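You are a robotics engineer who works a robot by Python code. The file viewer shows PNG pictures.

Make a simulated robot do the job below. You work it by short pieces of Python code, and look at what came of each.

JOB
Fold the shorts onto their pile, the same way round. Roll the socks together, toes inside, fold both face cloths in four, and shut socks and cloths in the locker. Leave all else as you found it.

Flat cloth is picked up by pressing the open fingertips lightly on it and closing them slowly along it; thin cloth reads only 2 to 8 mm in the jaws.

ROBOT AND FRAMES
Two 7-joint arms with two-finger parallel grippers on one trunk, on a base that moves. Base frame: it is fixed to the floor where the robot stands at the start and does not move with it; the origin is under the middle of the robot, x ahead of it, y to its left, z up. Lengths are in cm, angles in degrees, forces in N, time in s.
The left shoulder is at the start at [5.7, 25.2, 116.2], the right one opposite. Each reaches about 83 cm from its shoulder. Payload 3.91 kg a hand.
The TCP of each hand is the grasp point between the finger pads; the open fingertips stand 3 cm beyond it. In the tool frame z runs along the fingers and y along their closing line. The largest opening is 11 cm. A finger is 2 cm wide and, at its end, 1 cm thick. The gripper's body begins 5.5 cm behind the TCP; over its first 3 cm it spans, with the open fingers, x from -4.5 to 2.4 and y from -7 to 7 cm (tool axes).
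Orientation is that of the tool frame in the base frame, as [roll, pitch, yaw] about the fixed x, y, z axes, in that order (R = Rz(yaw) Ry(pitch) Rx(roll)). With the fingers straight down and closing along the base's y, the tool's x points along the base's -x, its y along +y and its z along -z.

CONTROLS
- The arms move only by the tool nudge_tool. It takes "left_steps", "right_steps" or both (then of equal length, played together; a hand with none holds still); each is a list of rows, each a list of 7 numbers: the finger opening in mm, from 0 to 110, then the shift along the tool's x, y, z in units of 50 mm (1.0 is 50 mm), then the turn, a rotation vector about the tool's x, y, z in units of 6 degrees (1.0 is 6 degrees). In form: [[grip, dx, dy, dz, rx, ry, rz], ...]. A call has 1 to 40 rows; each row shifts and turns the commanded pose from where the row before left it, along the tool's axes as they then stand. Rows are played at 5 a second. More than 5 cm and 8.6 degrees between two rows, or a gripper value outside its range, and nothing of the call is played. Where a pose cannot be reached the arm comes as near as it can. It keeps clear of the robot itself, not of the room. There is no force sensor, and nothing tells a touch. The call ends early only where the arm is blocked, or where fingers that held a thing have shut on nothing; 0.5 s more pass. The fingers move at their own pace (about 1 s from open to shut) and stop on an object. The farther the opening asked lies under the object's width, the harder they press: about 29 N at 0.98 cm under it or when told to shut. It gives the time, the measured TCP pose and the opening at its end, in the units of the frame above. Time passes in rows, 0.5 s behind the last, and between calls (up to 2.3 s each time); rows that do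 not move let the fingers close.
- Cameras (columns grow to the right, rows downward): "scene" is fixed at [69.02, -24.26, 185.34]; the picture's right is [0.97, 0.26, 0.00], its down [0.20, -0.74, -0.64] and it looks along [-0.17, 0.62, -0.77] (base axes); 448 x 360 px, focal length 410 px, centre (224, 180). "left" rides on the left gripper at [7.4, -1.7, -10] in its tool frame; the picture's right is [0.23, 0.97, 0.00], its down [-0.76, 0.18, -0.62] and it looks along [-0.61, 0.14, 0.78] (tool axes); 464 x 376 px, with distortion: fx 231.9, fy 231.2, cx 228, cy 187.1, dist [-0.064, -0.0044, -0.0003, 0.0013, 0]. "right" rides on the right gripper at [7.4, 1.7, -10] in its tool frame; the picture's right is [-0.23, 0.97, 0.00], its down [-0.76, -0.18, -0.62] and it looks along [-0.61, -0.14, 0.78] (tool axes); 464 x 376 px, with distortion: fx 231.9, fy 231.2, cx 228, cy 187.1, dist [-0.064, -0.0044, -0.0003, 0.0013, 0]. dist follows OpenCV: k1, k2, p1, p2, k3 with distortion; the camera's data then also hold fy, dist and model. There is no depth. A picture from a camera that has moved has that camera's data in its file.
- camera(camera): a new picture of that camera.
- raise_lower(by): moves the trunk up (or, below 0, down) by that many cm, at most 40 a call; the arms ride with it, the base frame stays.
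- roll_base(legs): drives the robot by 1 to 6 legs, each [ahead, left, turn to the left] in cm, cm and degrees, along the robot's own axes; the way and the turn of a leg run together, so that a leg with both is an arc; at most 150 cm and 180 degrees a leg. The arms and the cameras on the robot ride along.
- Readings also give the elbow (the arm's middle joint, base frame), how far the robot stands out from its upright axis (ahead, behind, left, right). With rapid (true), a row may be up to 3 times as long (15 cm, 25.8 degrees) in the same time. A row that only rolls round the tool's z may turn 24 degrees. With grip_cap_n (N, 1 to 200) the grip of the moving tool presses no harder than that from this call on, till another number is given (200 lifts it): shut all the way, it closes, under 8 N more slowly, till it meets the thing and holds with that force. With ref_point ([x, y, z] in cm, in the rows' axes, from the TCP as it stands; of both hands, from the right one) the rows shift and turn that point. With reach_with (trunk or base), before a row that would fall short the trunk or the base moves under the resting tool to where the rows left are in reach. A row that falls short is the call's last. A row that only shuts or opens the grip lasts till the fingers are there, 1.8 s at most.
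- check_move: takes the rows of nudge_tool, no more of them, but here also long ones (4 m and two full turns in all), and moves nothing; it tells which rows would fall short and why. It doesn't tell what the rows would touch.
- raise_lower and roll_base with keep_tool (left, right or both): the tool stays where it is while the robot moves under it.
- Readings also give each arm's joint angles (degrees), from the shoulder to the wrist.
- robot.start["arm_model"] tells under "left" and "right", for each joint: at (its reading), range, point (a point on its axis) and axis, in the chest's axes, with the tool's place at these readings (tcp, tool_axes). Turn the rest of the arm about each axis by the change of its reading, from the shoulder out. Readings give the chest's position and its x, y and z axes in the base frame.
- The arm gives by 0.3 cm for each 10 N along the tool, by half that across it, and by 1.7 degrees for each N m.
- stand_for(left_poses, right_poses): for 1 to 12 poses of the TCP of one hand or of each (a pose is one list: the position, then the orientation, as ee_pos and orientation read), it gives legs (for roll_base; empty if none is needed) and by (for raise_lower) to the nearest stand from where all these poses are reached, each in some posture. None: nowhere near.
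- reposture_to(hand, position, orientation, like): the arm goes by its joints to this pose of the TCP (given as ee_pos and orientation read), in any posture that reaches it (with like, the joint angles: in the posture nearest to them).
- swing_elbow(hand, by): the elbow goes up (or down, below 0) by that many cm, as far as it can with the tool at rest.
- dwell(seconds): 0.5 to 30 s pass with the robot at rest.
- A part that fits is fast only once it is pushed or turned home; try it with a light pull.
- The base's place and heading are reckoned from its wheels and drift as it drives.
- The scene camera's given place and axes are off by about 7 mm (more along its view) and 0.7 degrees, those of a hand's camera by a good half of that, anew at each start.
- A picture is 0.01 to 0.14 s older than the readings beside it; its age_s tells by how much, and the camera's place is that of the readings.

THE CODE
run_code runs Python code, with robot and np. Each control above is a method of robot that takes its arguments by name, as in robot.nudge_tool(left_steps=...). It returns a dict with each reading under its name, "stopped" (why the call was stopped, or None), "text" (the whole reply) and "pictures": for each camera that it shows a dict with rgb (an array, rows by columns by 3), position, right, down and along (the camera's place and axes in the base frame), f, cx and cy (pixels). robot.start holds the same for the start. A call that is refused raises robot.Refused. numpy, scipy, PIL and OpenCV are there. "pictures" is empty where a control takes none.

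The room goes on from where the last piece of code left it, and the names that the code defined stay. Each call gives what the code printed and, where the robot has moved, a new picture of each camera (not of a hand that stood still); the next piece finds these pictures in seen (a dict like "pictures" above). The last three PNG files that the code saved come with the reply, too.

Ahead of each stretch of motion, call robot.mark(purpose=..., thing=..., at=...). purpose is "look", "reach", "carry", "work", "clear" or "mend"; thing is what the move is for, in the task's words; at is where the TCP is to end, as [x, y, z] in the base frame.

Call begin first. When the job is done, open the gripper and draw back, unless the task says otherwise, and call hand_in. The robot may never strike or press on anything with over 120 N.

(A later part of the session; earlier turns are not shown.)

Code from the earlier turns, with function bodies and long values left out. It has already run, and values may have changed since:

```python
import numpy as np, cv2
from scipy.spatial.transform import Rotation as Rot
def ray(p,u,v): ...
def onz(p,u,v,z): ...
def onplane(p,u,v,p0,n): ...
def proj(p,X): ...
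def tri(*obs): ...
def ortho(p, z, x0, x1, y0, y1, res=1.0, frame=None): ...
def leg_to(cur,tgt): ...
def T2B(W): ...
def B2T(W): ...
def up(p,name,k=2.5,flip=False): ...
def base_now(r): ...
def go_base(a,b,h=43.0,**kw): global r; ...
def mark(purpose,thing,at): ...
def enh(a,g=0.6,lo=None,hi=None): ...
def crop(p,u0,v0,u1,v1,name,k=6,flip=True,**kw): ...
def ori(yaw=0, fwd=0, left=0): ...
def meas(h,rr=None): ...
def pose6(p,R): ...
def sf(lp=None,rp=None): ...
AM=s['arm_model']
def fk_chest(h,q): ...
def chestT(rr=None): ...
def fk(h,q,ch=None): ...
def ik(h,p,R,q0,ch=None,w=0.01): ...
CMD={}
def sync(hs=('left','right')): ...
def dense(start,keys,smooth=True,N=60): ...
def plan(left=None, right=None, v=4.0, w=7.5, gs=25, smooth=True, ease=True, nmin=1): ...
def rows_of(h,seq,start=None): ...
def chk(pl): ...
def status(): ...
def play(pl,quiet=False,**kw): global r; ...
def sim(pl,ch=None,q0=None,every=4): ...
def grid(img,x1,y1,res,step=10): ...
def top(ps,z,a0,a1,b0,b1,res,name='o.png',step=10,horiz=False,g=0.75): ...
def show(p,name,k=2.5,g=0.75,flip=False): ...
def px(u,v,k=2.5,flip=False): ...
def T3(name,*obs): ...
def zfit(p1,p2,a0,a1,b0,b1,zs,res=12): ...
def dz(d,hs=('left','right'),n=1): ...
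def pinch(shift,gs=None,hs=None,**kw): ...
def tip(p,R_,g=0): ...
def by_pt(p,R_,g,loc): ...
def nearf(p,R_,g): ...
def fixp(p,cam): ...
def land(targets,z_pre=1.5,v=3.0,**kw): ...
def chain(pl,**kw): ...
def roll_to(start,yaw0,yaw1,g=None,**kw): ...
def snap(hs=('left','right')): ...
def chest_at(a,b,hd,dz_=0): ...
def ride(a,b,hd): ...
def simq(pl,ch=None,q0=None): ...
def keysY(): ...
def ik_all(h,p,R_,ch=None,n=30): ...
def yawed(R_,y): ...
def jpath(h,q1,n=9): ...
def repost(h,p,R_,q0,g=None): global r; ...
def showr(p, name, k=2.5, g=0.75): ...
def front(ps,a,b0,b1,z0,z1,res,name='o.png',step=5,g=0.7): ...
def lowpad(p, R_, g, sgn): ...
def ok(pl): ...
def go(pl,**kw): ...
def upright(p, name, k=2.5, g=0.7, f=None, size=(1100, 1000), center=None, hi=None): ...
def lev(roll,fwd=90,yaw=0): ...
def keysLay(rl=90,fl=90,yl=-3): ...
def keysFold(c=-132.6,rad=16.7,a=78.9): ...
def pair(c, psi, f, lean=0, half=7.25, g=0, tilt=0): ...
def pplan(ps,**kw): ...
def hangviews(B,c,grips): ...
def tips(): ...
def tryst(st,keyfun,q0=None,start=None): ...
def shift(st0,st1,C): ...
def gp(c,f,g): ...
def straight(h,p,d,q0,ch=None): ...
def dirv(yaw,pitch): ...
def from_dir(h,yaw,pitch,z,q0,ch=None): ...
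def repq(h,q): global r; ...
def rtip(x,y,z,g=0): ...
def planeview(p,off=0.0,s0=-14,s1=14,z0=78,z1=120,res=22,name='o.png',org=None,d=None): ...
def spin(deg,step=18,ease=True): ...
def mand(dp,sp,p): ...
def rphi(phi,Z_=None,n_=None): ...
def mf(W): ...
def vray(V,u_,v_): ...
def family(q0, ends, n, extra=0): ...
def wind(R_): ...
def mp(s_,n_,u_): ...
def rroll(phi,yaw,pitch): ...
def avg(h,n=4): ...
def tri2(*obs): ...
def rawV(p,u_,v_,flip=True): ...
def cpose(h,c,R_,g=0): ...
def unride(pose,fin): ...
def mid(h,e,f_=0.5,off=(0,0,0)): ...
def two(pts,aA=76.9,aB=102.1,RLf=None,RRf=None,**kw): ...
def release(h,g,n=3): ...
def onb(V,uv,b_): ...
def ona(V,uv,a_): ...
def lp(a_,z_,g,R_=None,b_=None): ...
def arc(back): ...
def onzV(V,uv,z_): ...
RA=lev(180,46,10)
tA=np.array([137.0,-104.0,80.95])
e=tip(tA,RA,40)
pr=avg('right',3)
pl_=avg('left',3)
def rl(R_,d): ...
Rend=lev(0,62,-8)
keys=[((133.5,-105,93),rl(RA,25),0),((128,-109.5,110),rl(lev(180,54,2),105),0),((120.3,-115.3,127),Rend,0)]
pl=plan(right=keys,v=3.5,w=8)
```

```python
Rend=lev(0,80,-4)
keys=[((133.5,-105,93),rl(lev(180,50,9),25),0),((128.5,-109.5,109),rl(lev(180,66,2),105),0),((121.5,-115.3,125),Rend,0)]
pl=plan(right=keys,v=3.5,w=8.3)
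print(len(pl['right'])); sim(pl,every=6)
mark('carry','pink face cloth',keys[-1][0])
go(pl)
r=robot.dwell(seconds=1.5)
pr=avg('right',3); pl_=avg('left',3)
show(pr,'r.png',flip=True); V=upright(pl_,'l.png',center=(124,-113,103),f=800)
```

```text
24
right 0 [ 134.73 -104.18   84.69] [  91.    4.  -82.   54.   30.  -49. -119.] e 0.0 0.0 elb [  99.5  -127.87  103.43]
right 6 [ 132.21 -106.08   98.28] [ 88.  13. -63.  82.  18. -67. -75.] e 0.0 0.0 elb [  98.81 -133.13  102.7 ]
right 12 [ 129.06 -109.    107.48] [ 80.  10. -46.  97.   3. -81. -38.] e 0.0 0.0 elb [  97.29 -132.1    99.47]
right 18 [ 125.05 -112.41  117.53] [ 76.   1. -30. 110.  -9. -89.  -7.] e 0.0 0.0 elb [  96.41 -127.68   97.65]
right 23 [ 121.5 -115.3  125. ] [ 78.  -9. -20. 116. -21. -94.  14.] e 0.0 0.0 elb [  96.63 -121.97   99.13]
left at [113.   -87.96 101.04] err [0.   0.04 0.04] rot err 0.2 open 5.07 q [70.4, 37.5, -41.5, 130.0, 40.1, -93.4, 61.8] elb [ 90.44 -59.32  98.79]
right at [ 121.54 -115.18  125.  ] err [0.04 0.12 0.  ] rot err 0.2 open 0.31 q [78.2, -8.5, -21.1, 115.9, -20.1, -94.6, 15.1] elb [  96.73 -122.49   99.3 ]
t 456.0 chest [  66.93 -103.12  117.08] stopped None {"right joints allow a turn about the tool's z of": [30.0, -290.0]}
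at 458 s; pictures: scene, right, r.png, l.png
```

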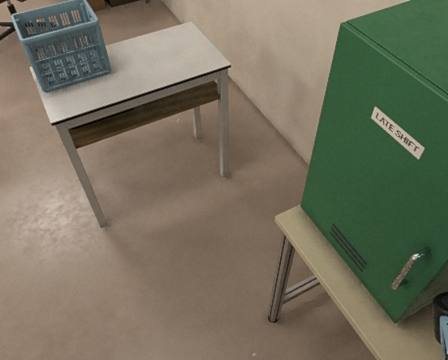

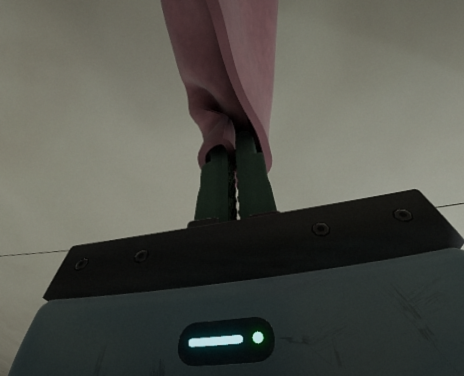

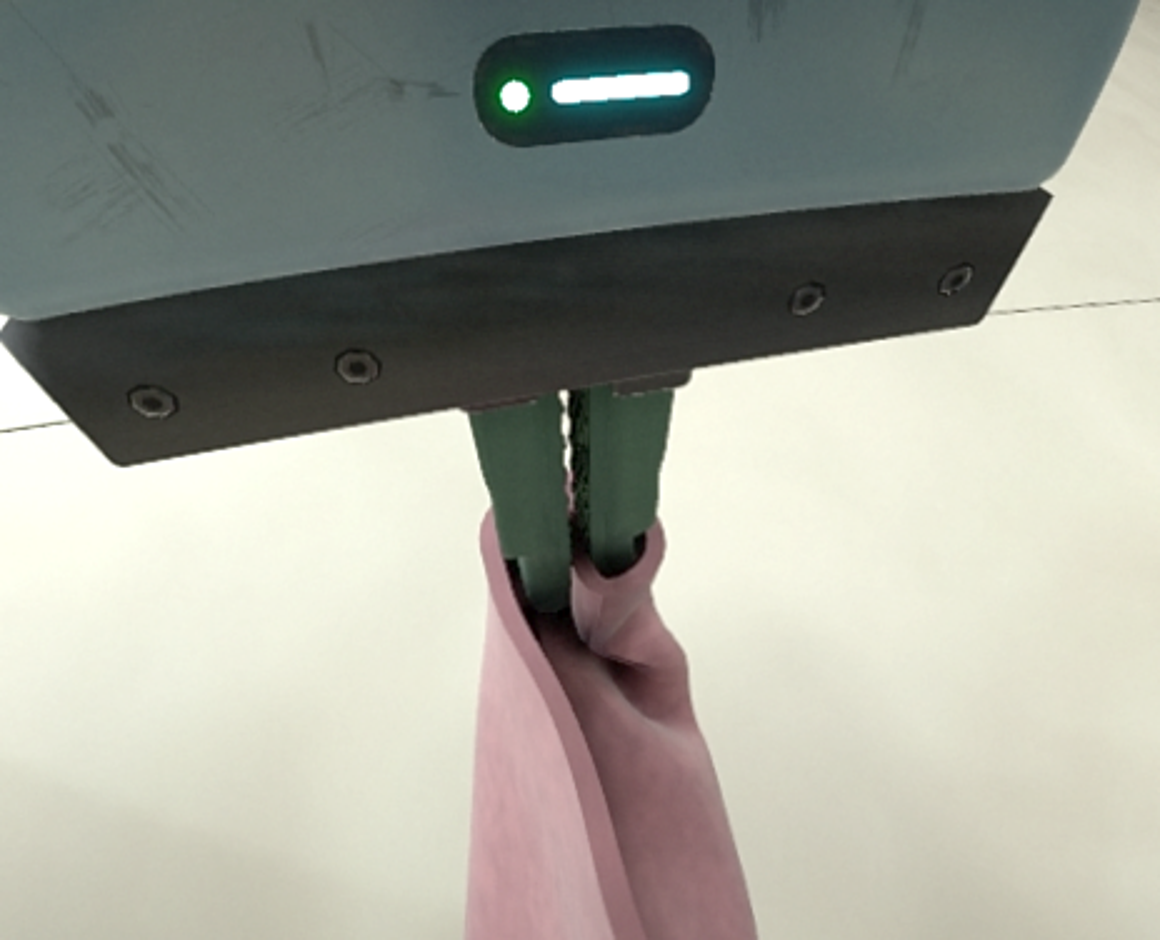

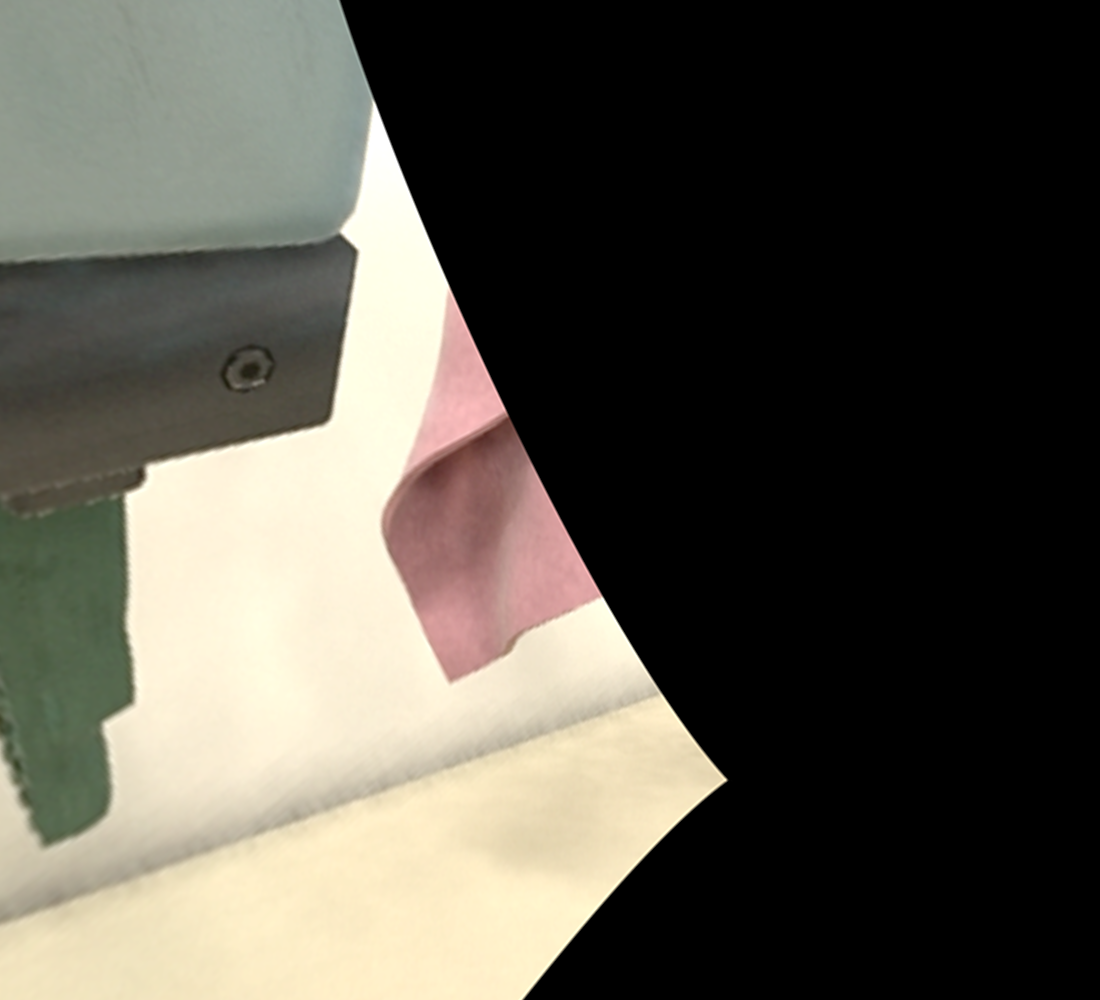

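```python
for a_,z_,fw in [(117,124,20),(114,124,20),(117,124,28),(114,123.5,12)]:
    pl=plan(right=[((a_,-115.3,z_),lev(0,fw,-4),0)],v=3,w=7)
    print(a_,z_,fw); chk(pl); sim(pl,every=20)
print(AM['right']['range'])
print(r['text'][:1500])
```

```text
117 124 20
10 rows: every row is in reach
right 0 [ 121.25 -115.3   124.94] [ 80.  -9. -20. 115. -19. -99.  14.] e 0.0 0.0 elb [  97.17 -122.07  100.06]
right 9 [ 117.  -115.3  124. ] [  88.  -21.   -4.   96.  -23. -113.    3.] e 8.1 28.5 elb [  97.9  -116.37  105.48]
114 124 20
10 rows: every row is in reach
right 0 [ 121.08 -115.3   124.94] [ 80.  -9. -20. 116. -19. -99.  14.] e 0.0 0.0 elb [  97.15 -122.05  100.03]
right 9 [ 114.  -115.3  124. ] [  81.  -21.   -8.  108.  -25. -113.    2.] e 8.3 33.9 elb [  96.28 -116.15  101.99]
117 124 28
9 rows: every row is in reach
right 0 [ 121.22 -115.3   124.94] [ 80.  -9. -20. 116. -19. -99.  14.] e 0.0 0.0 elb [  97.16 -122.07  100.03]
right 8 [ 117.  -115.3  124. ] [  86.  -21.   -6.  103.  -24. -113.    3.] e 6.3 24.4 elb [  97.28 -116.25  104.02]
114 123.5 12
11 rows: every row is in reach
right 0 [ 121.12 -115.3   124.92] [ 80.  -9. -20. 116. -19. -99.  14.] e 0.0 0.0 elb [  97.16 -122.05  100.04]
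right 10 [ 114.  -115.3  123.5] [  83.  -21.   -6.  103.  -23. -113.    3.] e 9.9 38.2 elb [  96.64 -116.25  102.62]
[[-66.0, 170.0], [-23.0, 147.0], [-147.0, 147.0], [2.0, 144.0], [-164.0, 164.0], [-115.0, 115.0], [-172.0, 172.0]]
time: 457.9
left_ee_pos: [142.63, 12.74, 101.04]
left_orientation: [-162.0, 39.3, -130.6]
left_opening: 5.07
left_joint angles: [70.4, 37.5, -41.5, 130.0, 40.1, -93.4, 61.8]
left_elbow: [106.6, 18.3, 98.79]
right_ee_pos: [167.44, -1.33, 124.98]
right_orientation: [-179.1, 80.0, -140.2]
right_opening: 0.31
right_joint angles: [78.2, -8.5, -21.1, 115.9, -20.0, -94.6, 15.1]
right_elbow: [154.28, -23.61, 99.3]
trunk travel left (down, up): [-42.4, 9.1]
robot x, y, heading: [116.42, -32.21, 42.6]
stands out: [62.0, 28.0, 52.0, 32.0]
chest position: [119.28, -29.77, 117.08]
chest axes: [[0.6704, 0.6185, -0.41], [-0.6781, 0.735, 0.0], [0.3013, 0.278, 0.9121]]
at 458 s; pictures: scene
```

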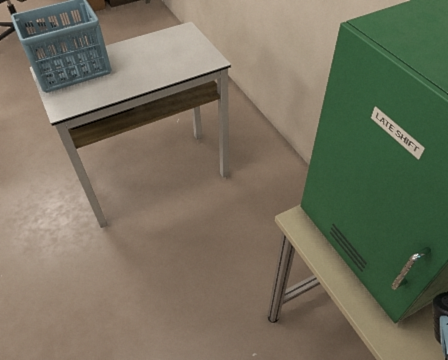

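```python
e=((118,-115.3,124),lev(0,20,-4),0)
mark('mend','pink face cloth (untwist from the fingers)',e[0])
pl=plan(right=[e],v=3,w=6)
go(pl)
r=robot.dwell(seconds=2)
pr=avg('right',3); pl_=avg('left',3)
show(pr,'r.png',flip=True); V=upright(pl_,'l.png',center=(120,-113,97),f=800)
```

```text
left at [113.   -87.98 101.05] err [-0.    0.02  0.05] rot err 0.2 open 5.07 q [70.6, 37.5, -41.4, 130.1, 40.2, -93.6, 61.8] elb [ 90.52 -59.4   98.71]
right at [ 118.01 -115.18  123.98] err [ 0.01  0.12 -0.02] rot err 0.3 open 0.28 q [144.7, 24.1, -89.3, 83.2, 98.4, -97.4, 62.9] elb [  95.78 -139.39  132.2 ]
t 463.8 chest [  66.96 -103.13  117.02] stopped None {"right joints allow a turn about the tool's z of": [110.0, -230.0]}
at 470 s; pictures: scene, right, r.png, l.png
```

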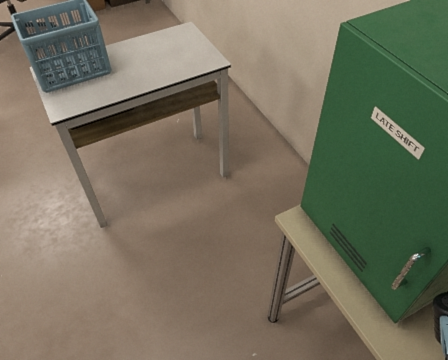

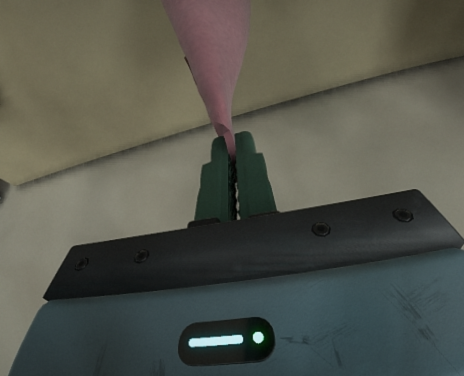

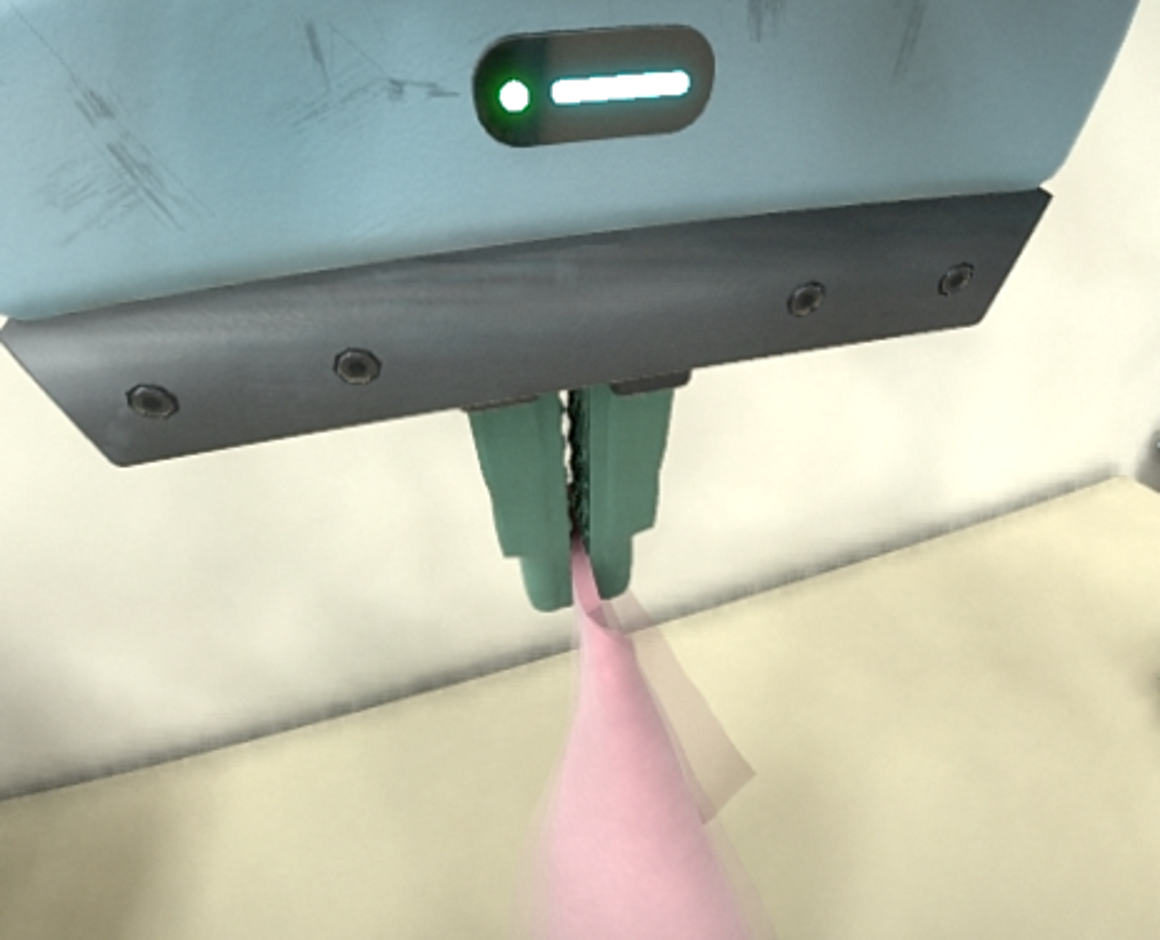

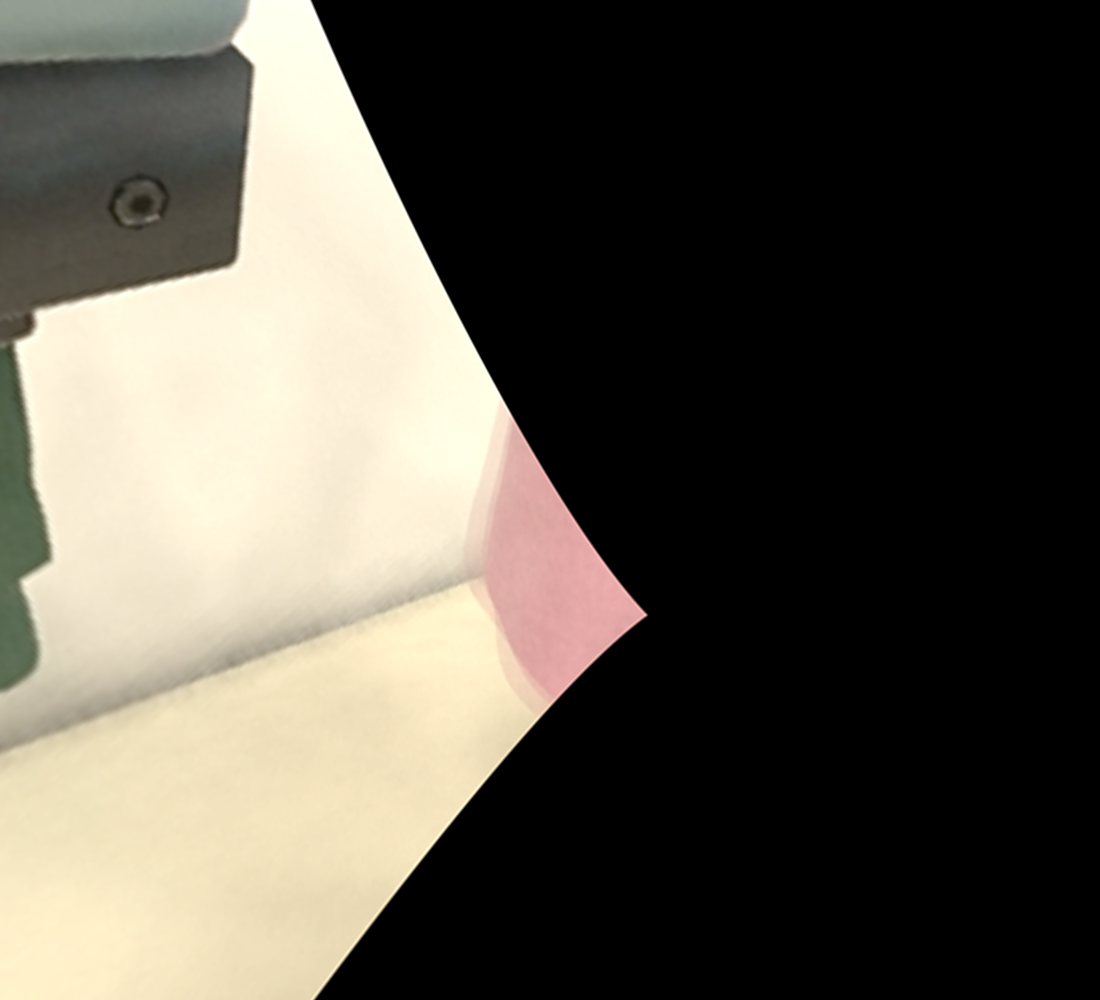

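```python
fin=(37,-135,19)
rd=ride(*fin); print({h:rd[h][0] for h in rd})
mark('carry','pink face cloth',rd['right'][0])
go_base(fin[0],fin[1],43+fin[2]); sync(); status()
pr=snap(('right',))['right']; pl_=snap(('left',))['left']
show(pr,'r.png',flip=True); show(pl_,'l.png',flip=True)
```

```text
{'left': array([  79.03, -104.34,  101.  ]), 'right': array([  92.81, -128.43,  124.  ])}
stopped None | cut None | base [  36.64 -135.43] 61.7
left at [  78.88 -104.9   100.97] err [0. 0. 0.] rot err 0.0 open 5.07 q [70.6, 37.5, -41.4, 130.1, 40.2, -93.6, 61.8] elb [ 48.2  -85.41  98.69]
right at [  92.59 -128.88  123.94] err [0. 0. 0.] rot err 0.0 open 0.28 q [144.7, 24.2, -89.3, 83.2, 98.3, -97.3, 63.1] elb [  79.5  -159.18  132.22]
t 473.9 chest [  40.41 -134.35  117.  ] stopped None {}
at 475 s; pictures: scene, right, left, r.png, l.png
```

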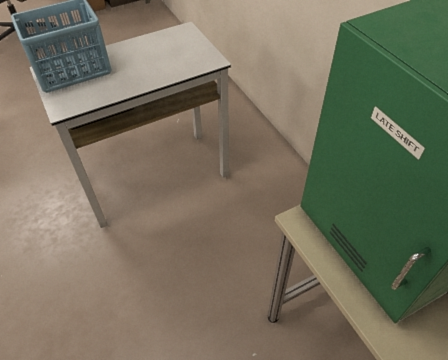

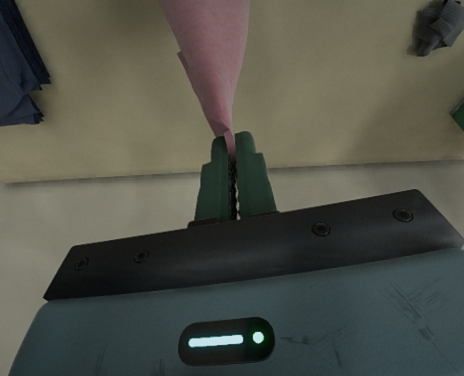

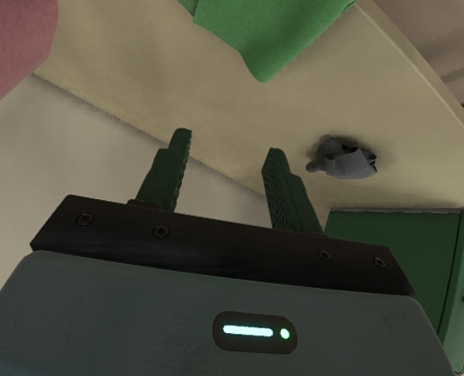

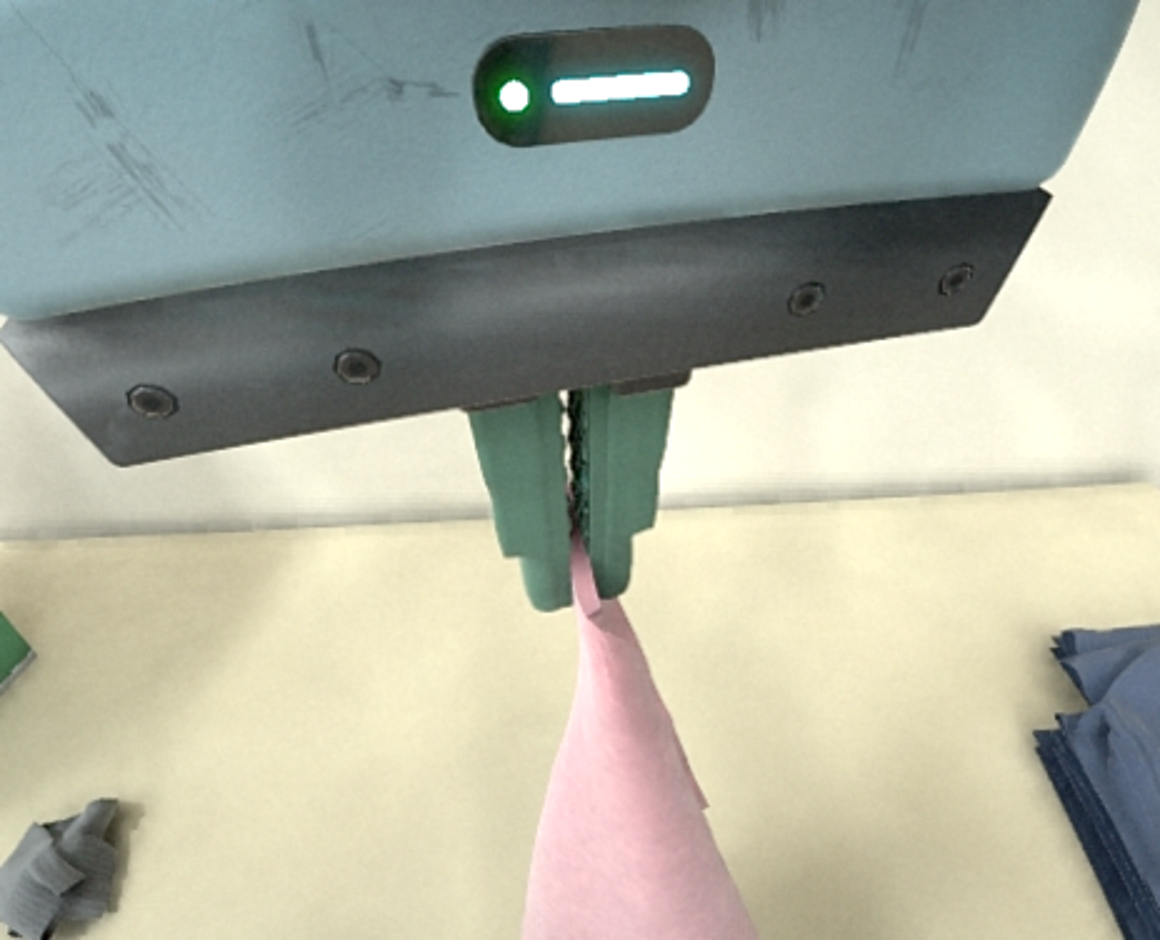

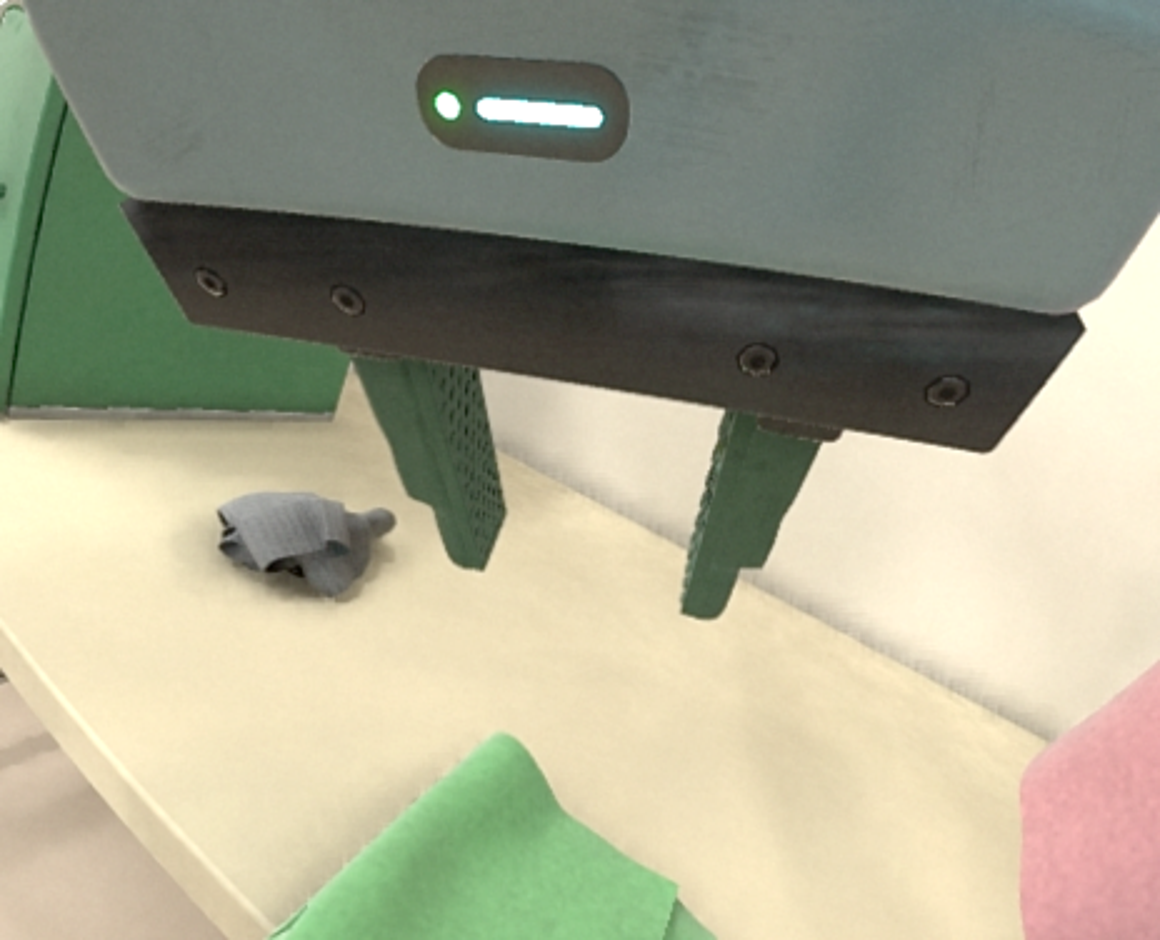

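```python
e=((80,-110.5,99),lev(0,82,-58),50)
pl=plan(left=[e],v=3,w=7.5); chk(pl); sim(pl,every=3)
mark('reach','pink face cloth (second corner)',e[0])
go(pl)
pr=snap(('right',))['right']; pl_=snap(('left',))['left']
show(pr,'r.png',flip=True); V1=upright(pl_,'l.png',center=(93,-129,104),f=800)
```

```text
12 rows: every row is in reach
left 0 [  78.93 -105.15  100.88] [ 69.  39. -41. 131.  40. -90.  59.] e 0.0 0.0 elb [ 47.41 -84.99  98.44]
left 3 [  79.24 -106.68  100.34] [ 61.  45. -39. 131.  44. -65.  43.] e 0.0 0.0 elb [ 42.63 -83.45  97.71]
left 6 [  79.54 -108.21   99.81] [ 58.  50. -41. 126.  60. -40.  16.] e 0.0 0.0 elb [ 39.96 -82.24  98.43]
left 9 [  79.85 -109.74   99.27] [ 55.  46. -38. 116.  96. -36. -34.] e 0.0 0.1 elb [ 40.22 -83.7   96.42]
left 11 [  80.  -110.5   99. ] [ 53.  41. -34. 110. 109. -44. -55.] e 0.0 0.0 elb [ 41.36 -85.88  94.17]
left at [  79.94 -110.61   99.09] err [-0.06 -0.11  0.09] rot err 0.1 open 5.07 q [56.3, 44.0, -39.4, 109.6, 113.5, -40.1, -57.1] elb [ 41.38 -84.52  96.1 ]
right at [  92.51 -129.01  124.02] err [-0.08 -0.13  0.08] rot err 0.1 open 0.28 q [144.7, 24.2, -89.3, 83.3, 98.3, -97.3, 63.1] elb [  79.51 -159.16  132.3 ]
t 481.2 chest [  40.32 -134.5   117.07] stopped None {"left joints allow a turn about the tool's z of": [120.0, -260.0]}
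at 481 s; pictures: scene, left, r.png, l.png
```

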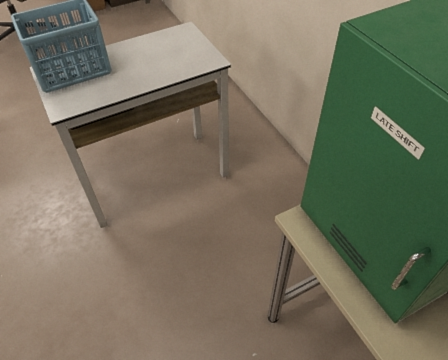

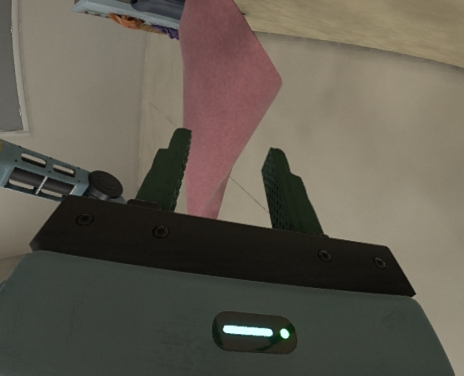

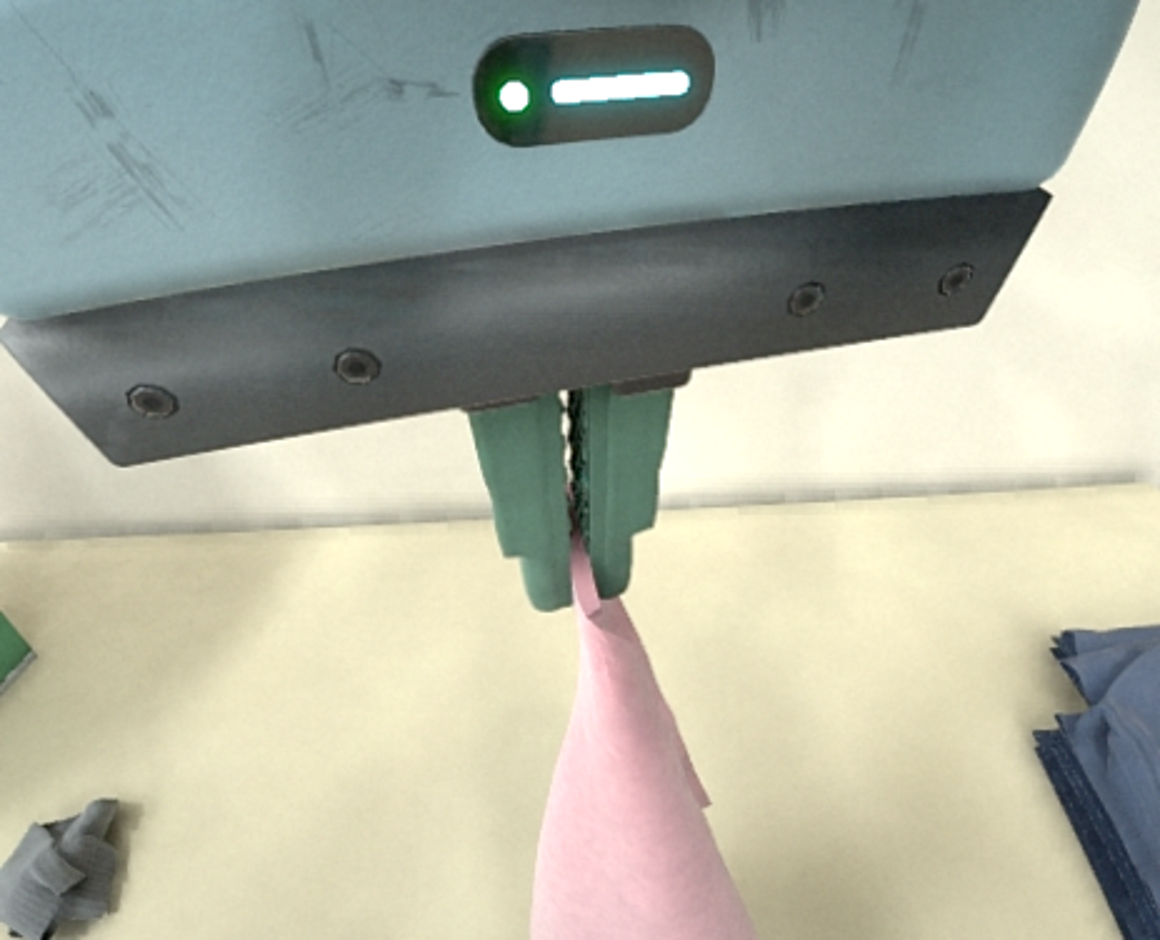

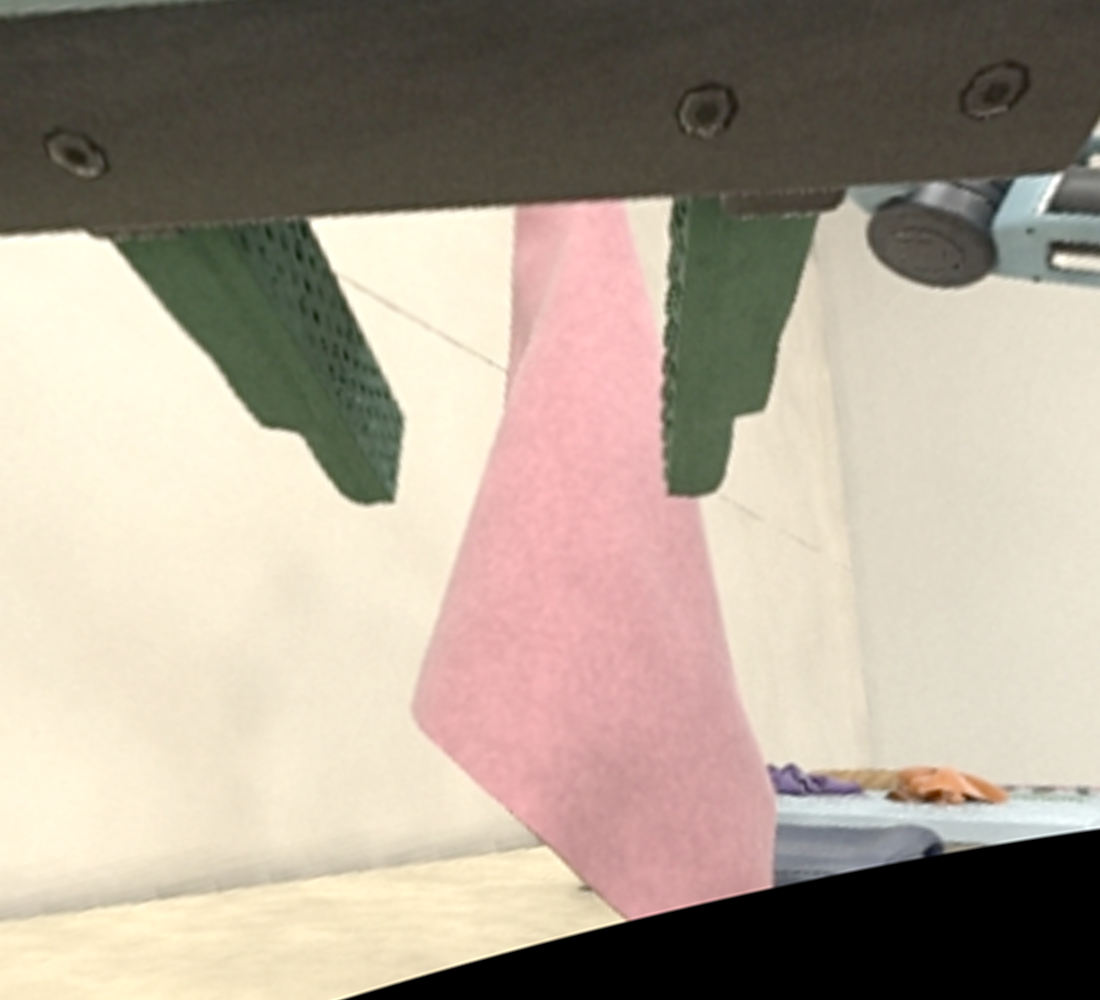

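```python
pr=avg('right',3); pl_=avg('left',3)
VR=upright(pr,'r.png',center=(95,-130,100),f=1500)
V1=upright(pl_,'l.png',center=(93,-129,102),f=1000)
for z_ in (94,96,98): print(z_,onzV(*rawV(pr,710,803),z_))
print(B2T(pr['position']),B2T(pl_['position']),CMD['right'][1].as_matrix())
```

```text
94 [ 101.7 -134.4   94. ]
96 [ 100.6 -134.2   96. ]
98 [  99.6 -134.    98. ]
[  82.33 -130.42  131.18] [  72.56 -102.26   93.25] [[-0.91 -0.26  0.33]
 [-0.25  0.97  0.09]
 [-0.34 -0.   -0.94]]
at 481 s; pictures: r.png, l.png
```

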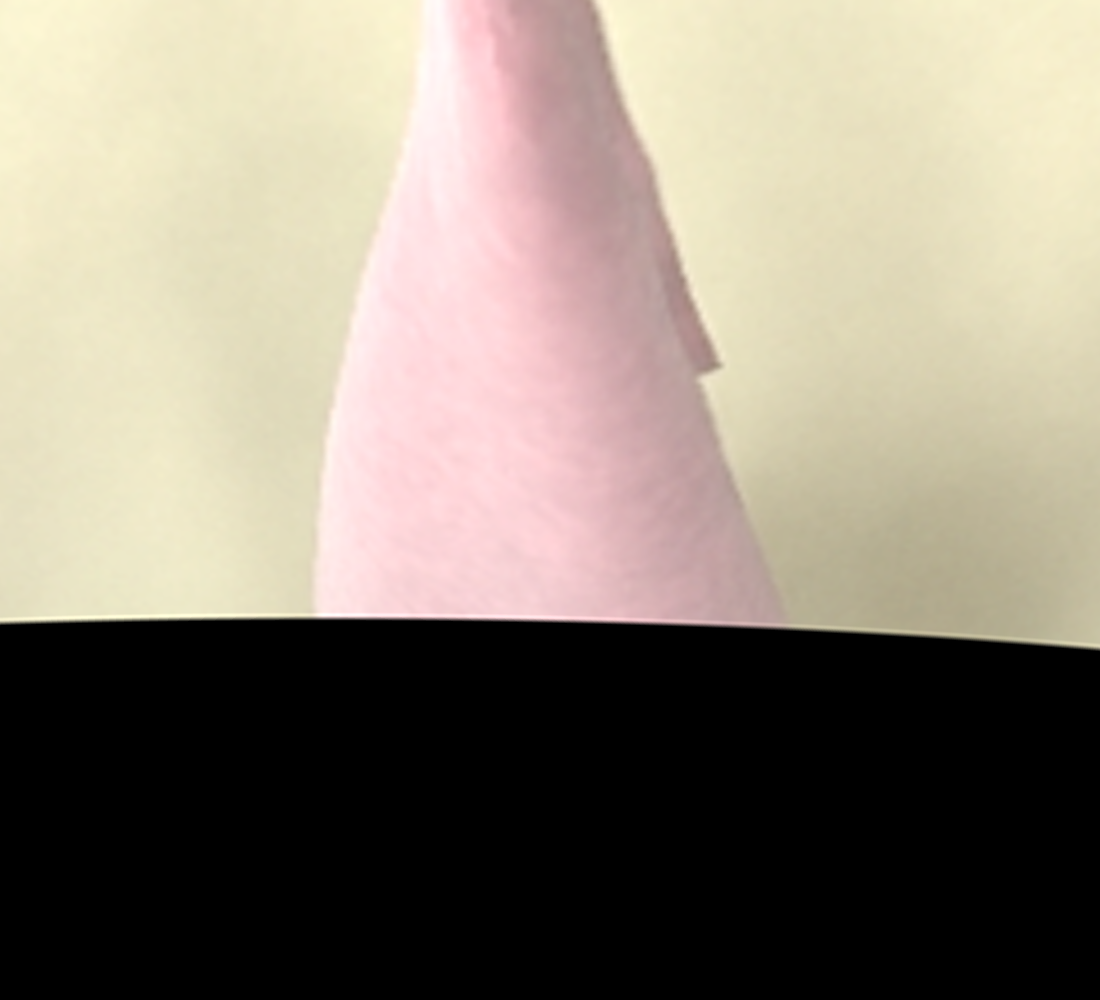

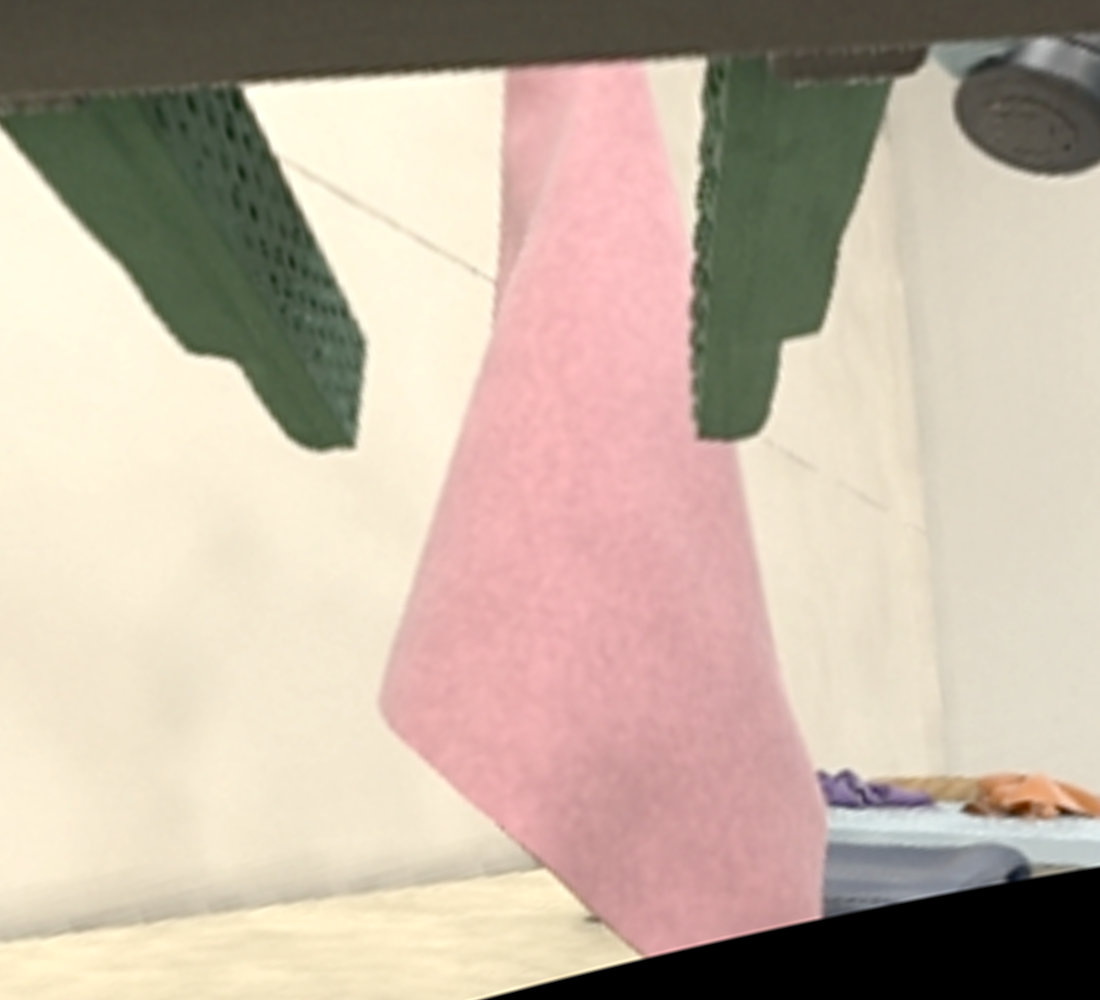

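```python
p0,R0,_=CMD['right']; t0=p0+R0.apply([0,0,3]); print(t0)
keys=[tip(t0+[0.5*i/4,0,0],ori(15+190*i/4,19-9*i/4,5-2*i/4),0) for i in (1,2,3,4)]
print(np.degrees((ori(15,19,5).inv()*R0).magnitude()))
pl=plan(right=keys,v=3,w=8)
chk(pl); sim(pl,every=4)
```

```text
[  93.58 -128.62  121.12]
0.31037361895210086
25 rows: every row is in reach
right 0 [  92.61 -128.88  123.94] [144.  24. -89.  83.  98. -97.  59.] e 0.0 0.0 elb [  79.55 -159.03  132.2 ]
right 4 [  92.78 -128.86  123.97] [143.  23. -88.  81.  99. -99.  26.] e 0.0 0.0 elb [  79.8  -158.6   131.77]
right 8 [  92.94 -128.84  124.  ] [ 142.   23.  -86.   79.   99. -101.   -6.] e 0.0 0.0 elb [  80.01 -158.16  131.37]
right 12 [  93.1  -128.83  124.02] [ 141.   22.  -85.   77.   99. -102.  -39.] e 0.0 0.0 elb [  80.2  -157.65  131.01]
right 16 [  93.26 -128.81  124.04] [ 140.   21.  -84.   75.   99. -104.  -71.] e 0.0 0.0 elb [  80.38 -157.19  130.63]
right 20 [  93.42 -128.79  124.06] [ 139.   20.  -82.   73.   98. -106. -104.] e 0.0 0.0 elb [  80.53 -156.71  130.28]
right 24 [  93.56 -128.78  124.07] [ 139.   20.  -81.   71.   98. -107. -132.] e 0.0 0.0 elb [  80.62 -156.19  130.02]
at 481 s; pictures: scene
```

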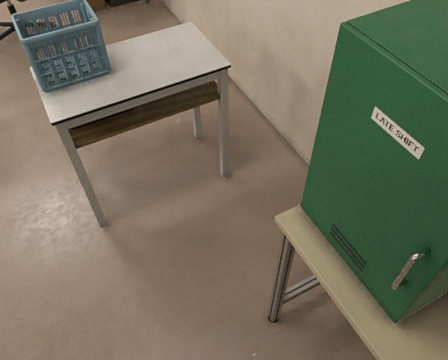

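```python
def trap(n,k):
    v=np.minimum(np.minimum(np.arange(1,n+1),np.arange(n,0,-1))/k,1.); return np.cumsum(v)/v.sum()
pl={'right':[tip(t0+[0.5*u,0,0],ori(15+190*u,19-9*u,5-2*u),0) for u in trap(29,6)]}
mark('work','pink face cloth (turn its corner to the left hand)',pl['right'][-1][0])
go(pl)
r=robot.dwell(seconds=2.5)
pr=snap(('right',))['right']; pl_=snap(('left',))['left']
show(pr,'r.png',flip=True); V1=upright(pl_,'l.png',center=(93,-129,102),f=1000)
```

```text
left at [  79.92 -110.58   99.06] err [-0.08 -0.08  0.06] rot err 0.1 open 5.07 q [56.4, 44.1, -39.4, 109.8, 113.4, -40.0, -56.8] elb [ 41.38 -84.51  96.  ]
right at [  93.52 -128.9   124.08] err [-0.03 -0.13  0.01] rot err 0.2 open 0.28 q [140.0, 20.0, -83.3, 71.2, 100.0, -106.1, -132.5] elb [  80.37 -156.47  130.48]
t 487.4 chest [  40.32 -134.47  116.99] stopped None {"right joints allow a turn about the tool's z of": [310.0, -40.0]}
at 490 s; pictures: scene, right, r.png, l.png
```

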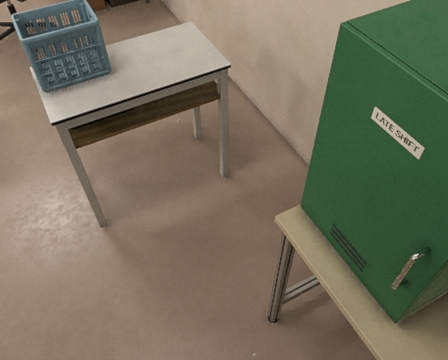

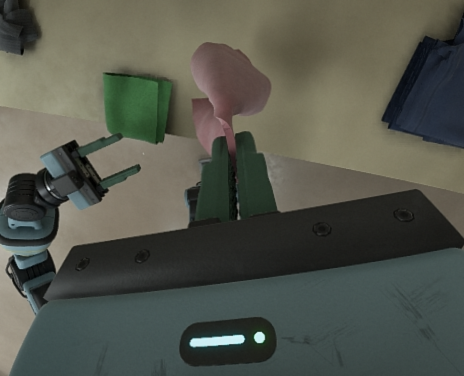

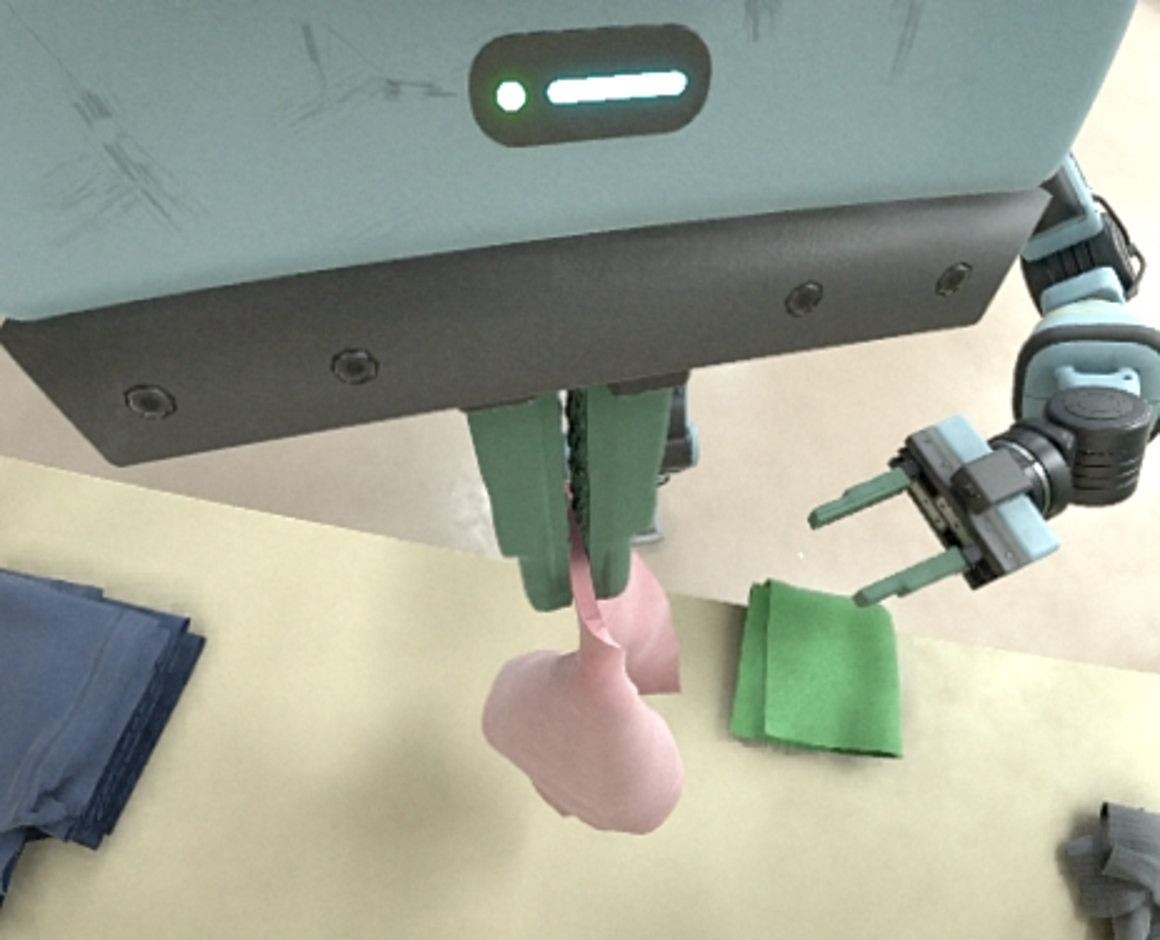

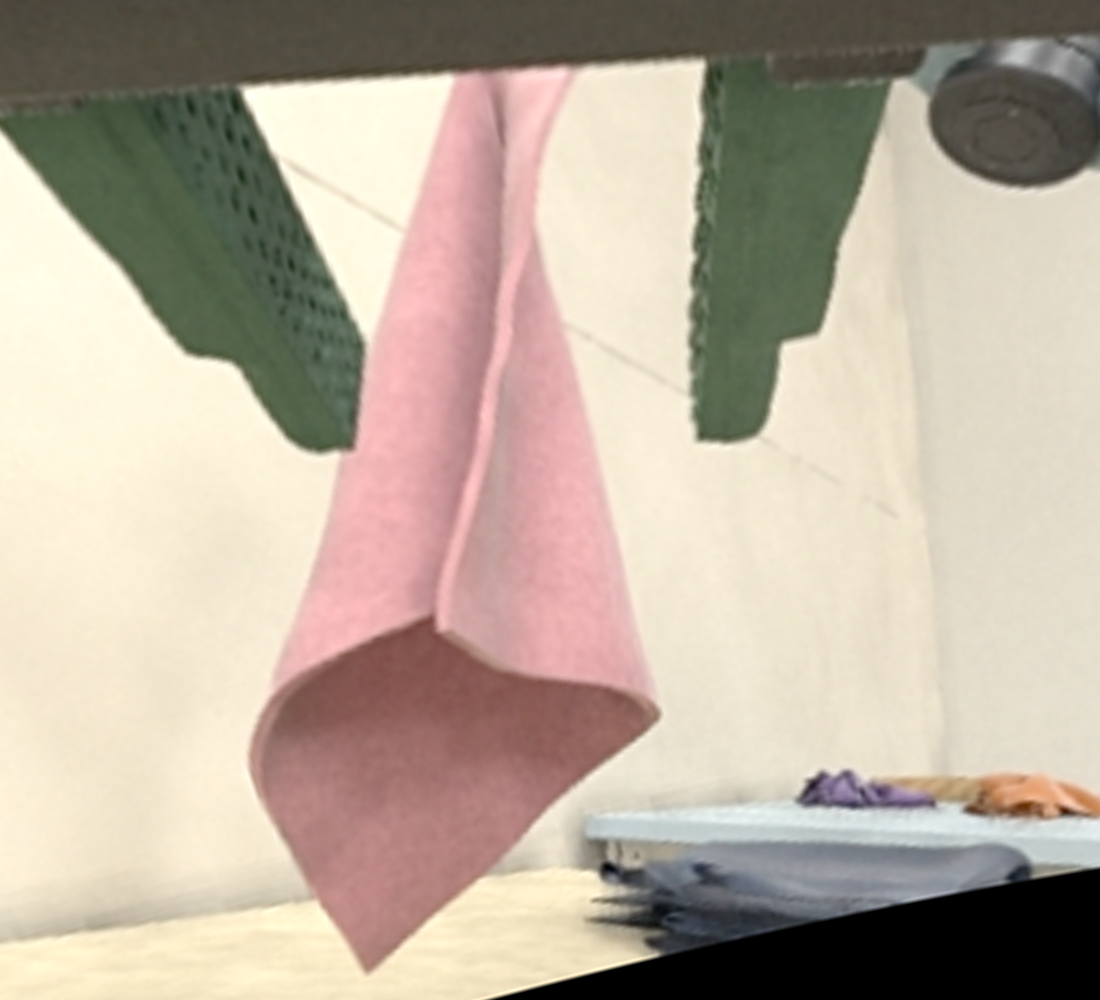

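```python
print(tri2((V1,(440,630)),rawV(pr,680,692)))
pr=snap(('right',))['right']; pl_=snap(('left',))['left']
VR=upright(pr,'r.png',center=(90,-125,97),f=1700)
V1=upright(pl_,'l.png',center=(93,-129,102),f=1000)
```

```text
(array([  92.36, -122.48,   96.77]), [0.36, 0.36])
at 490 s; pictures: r.png, l.png
```

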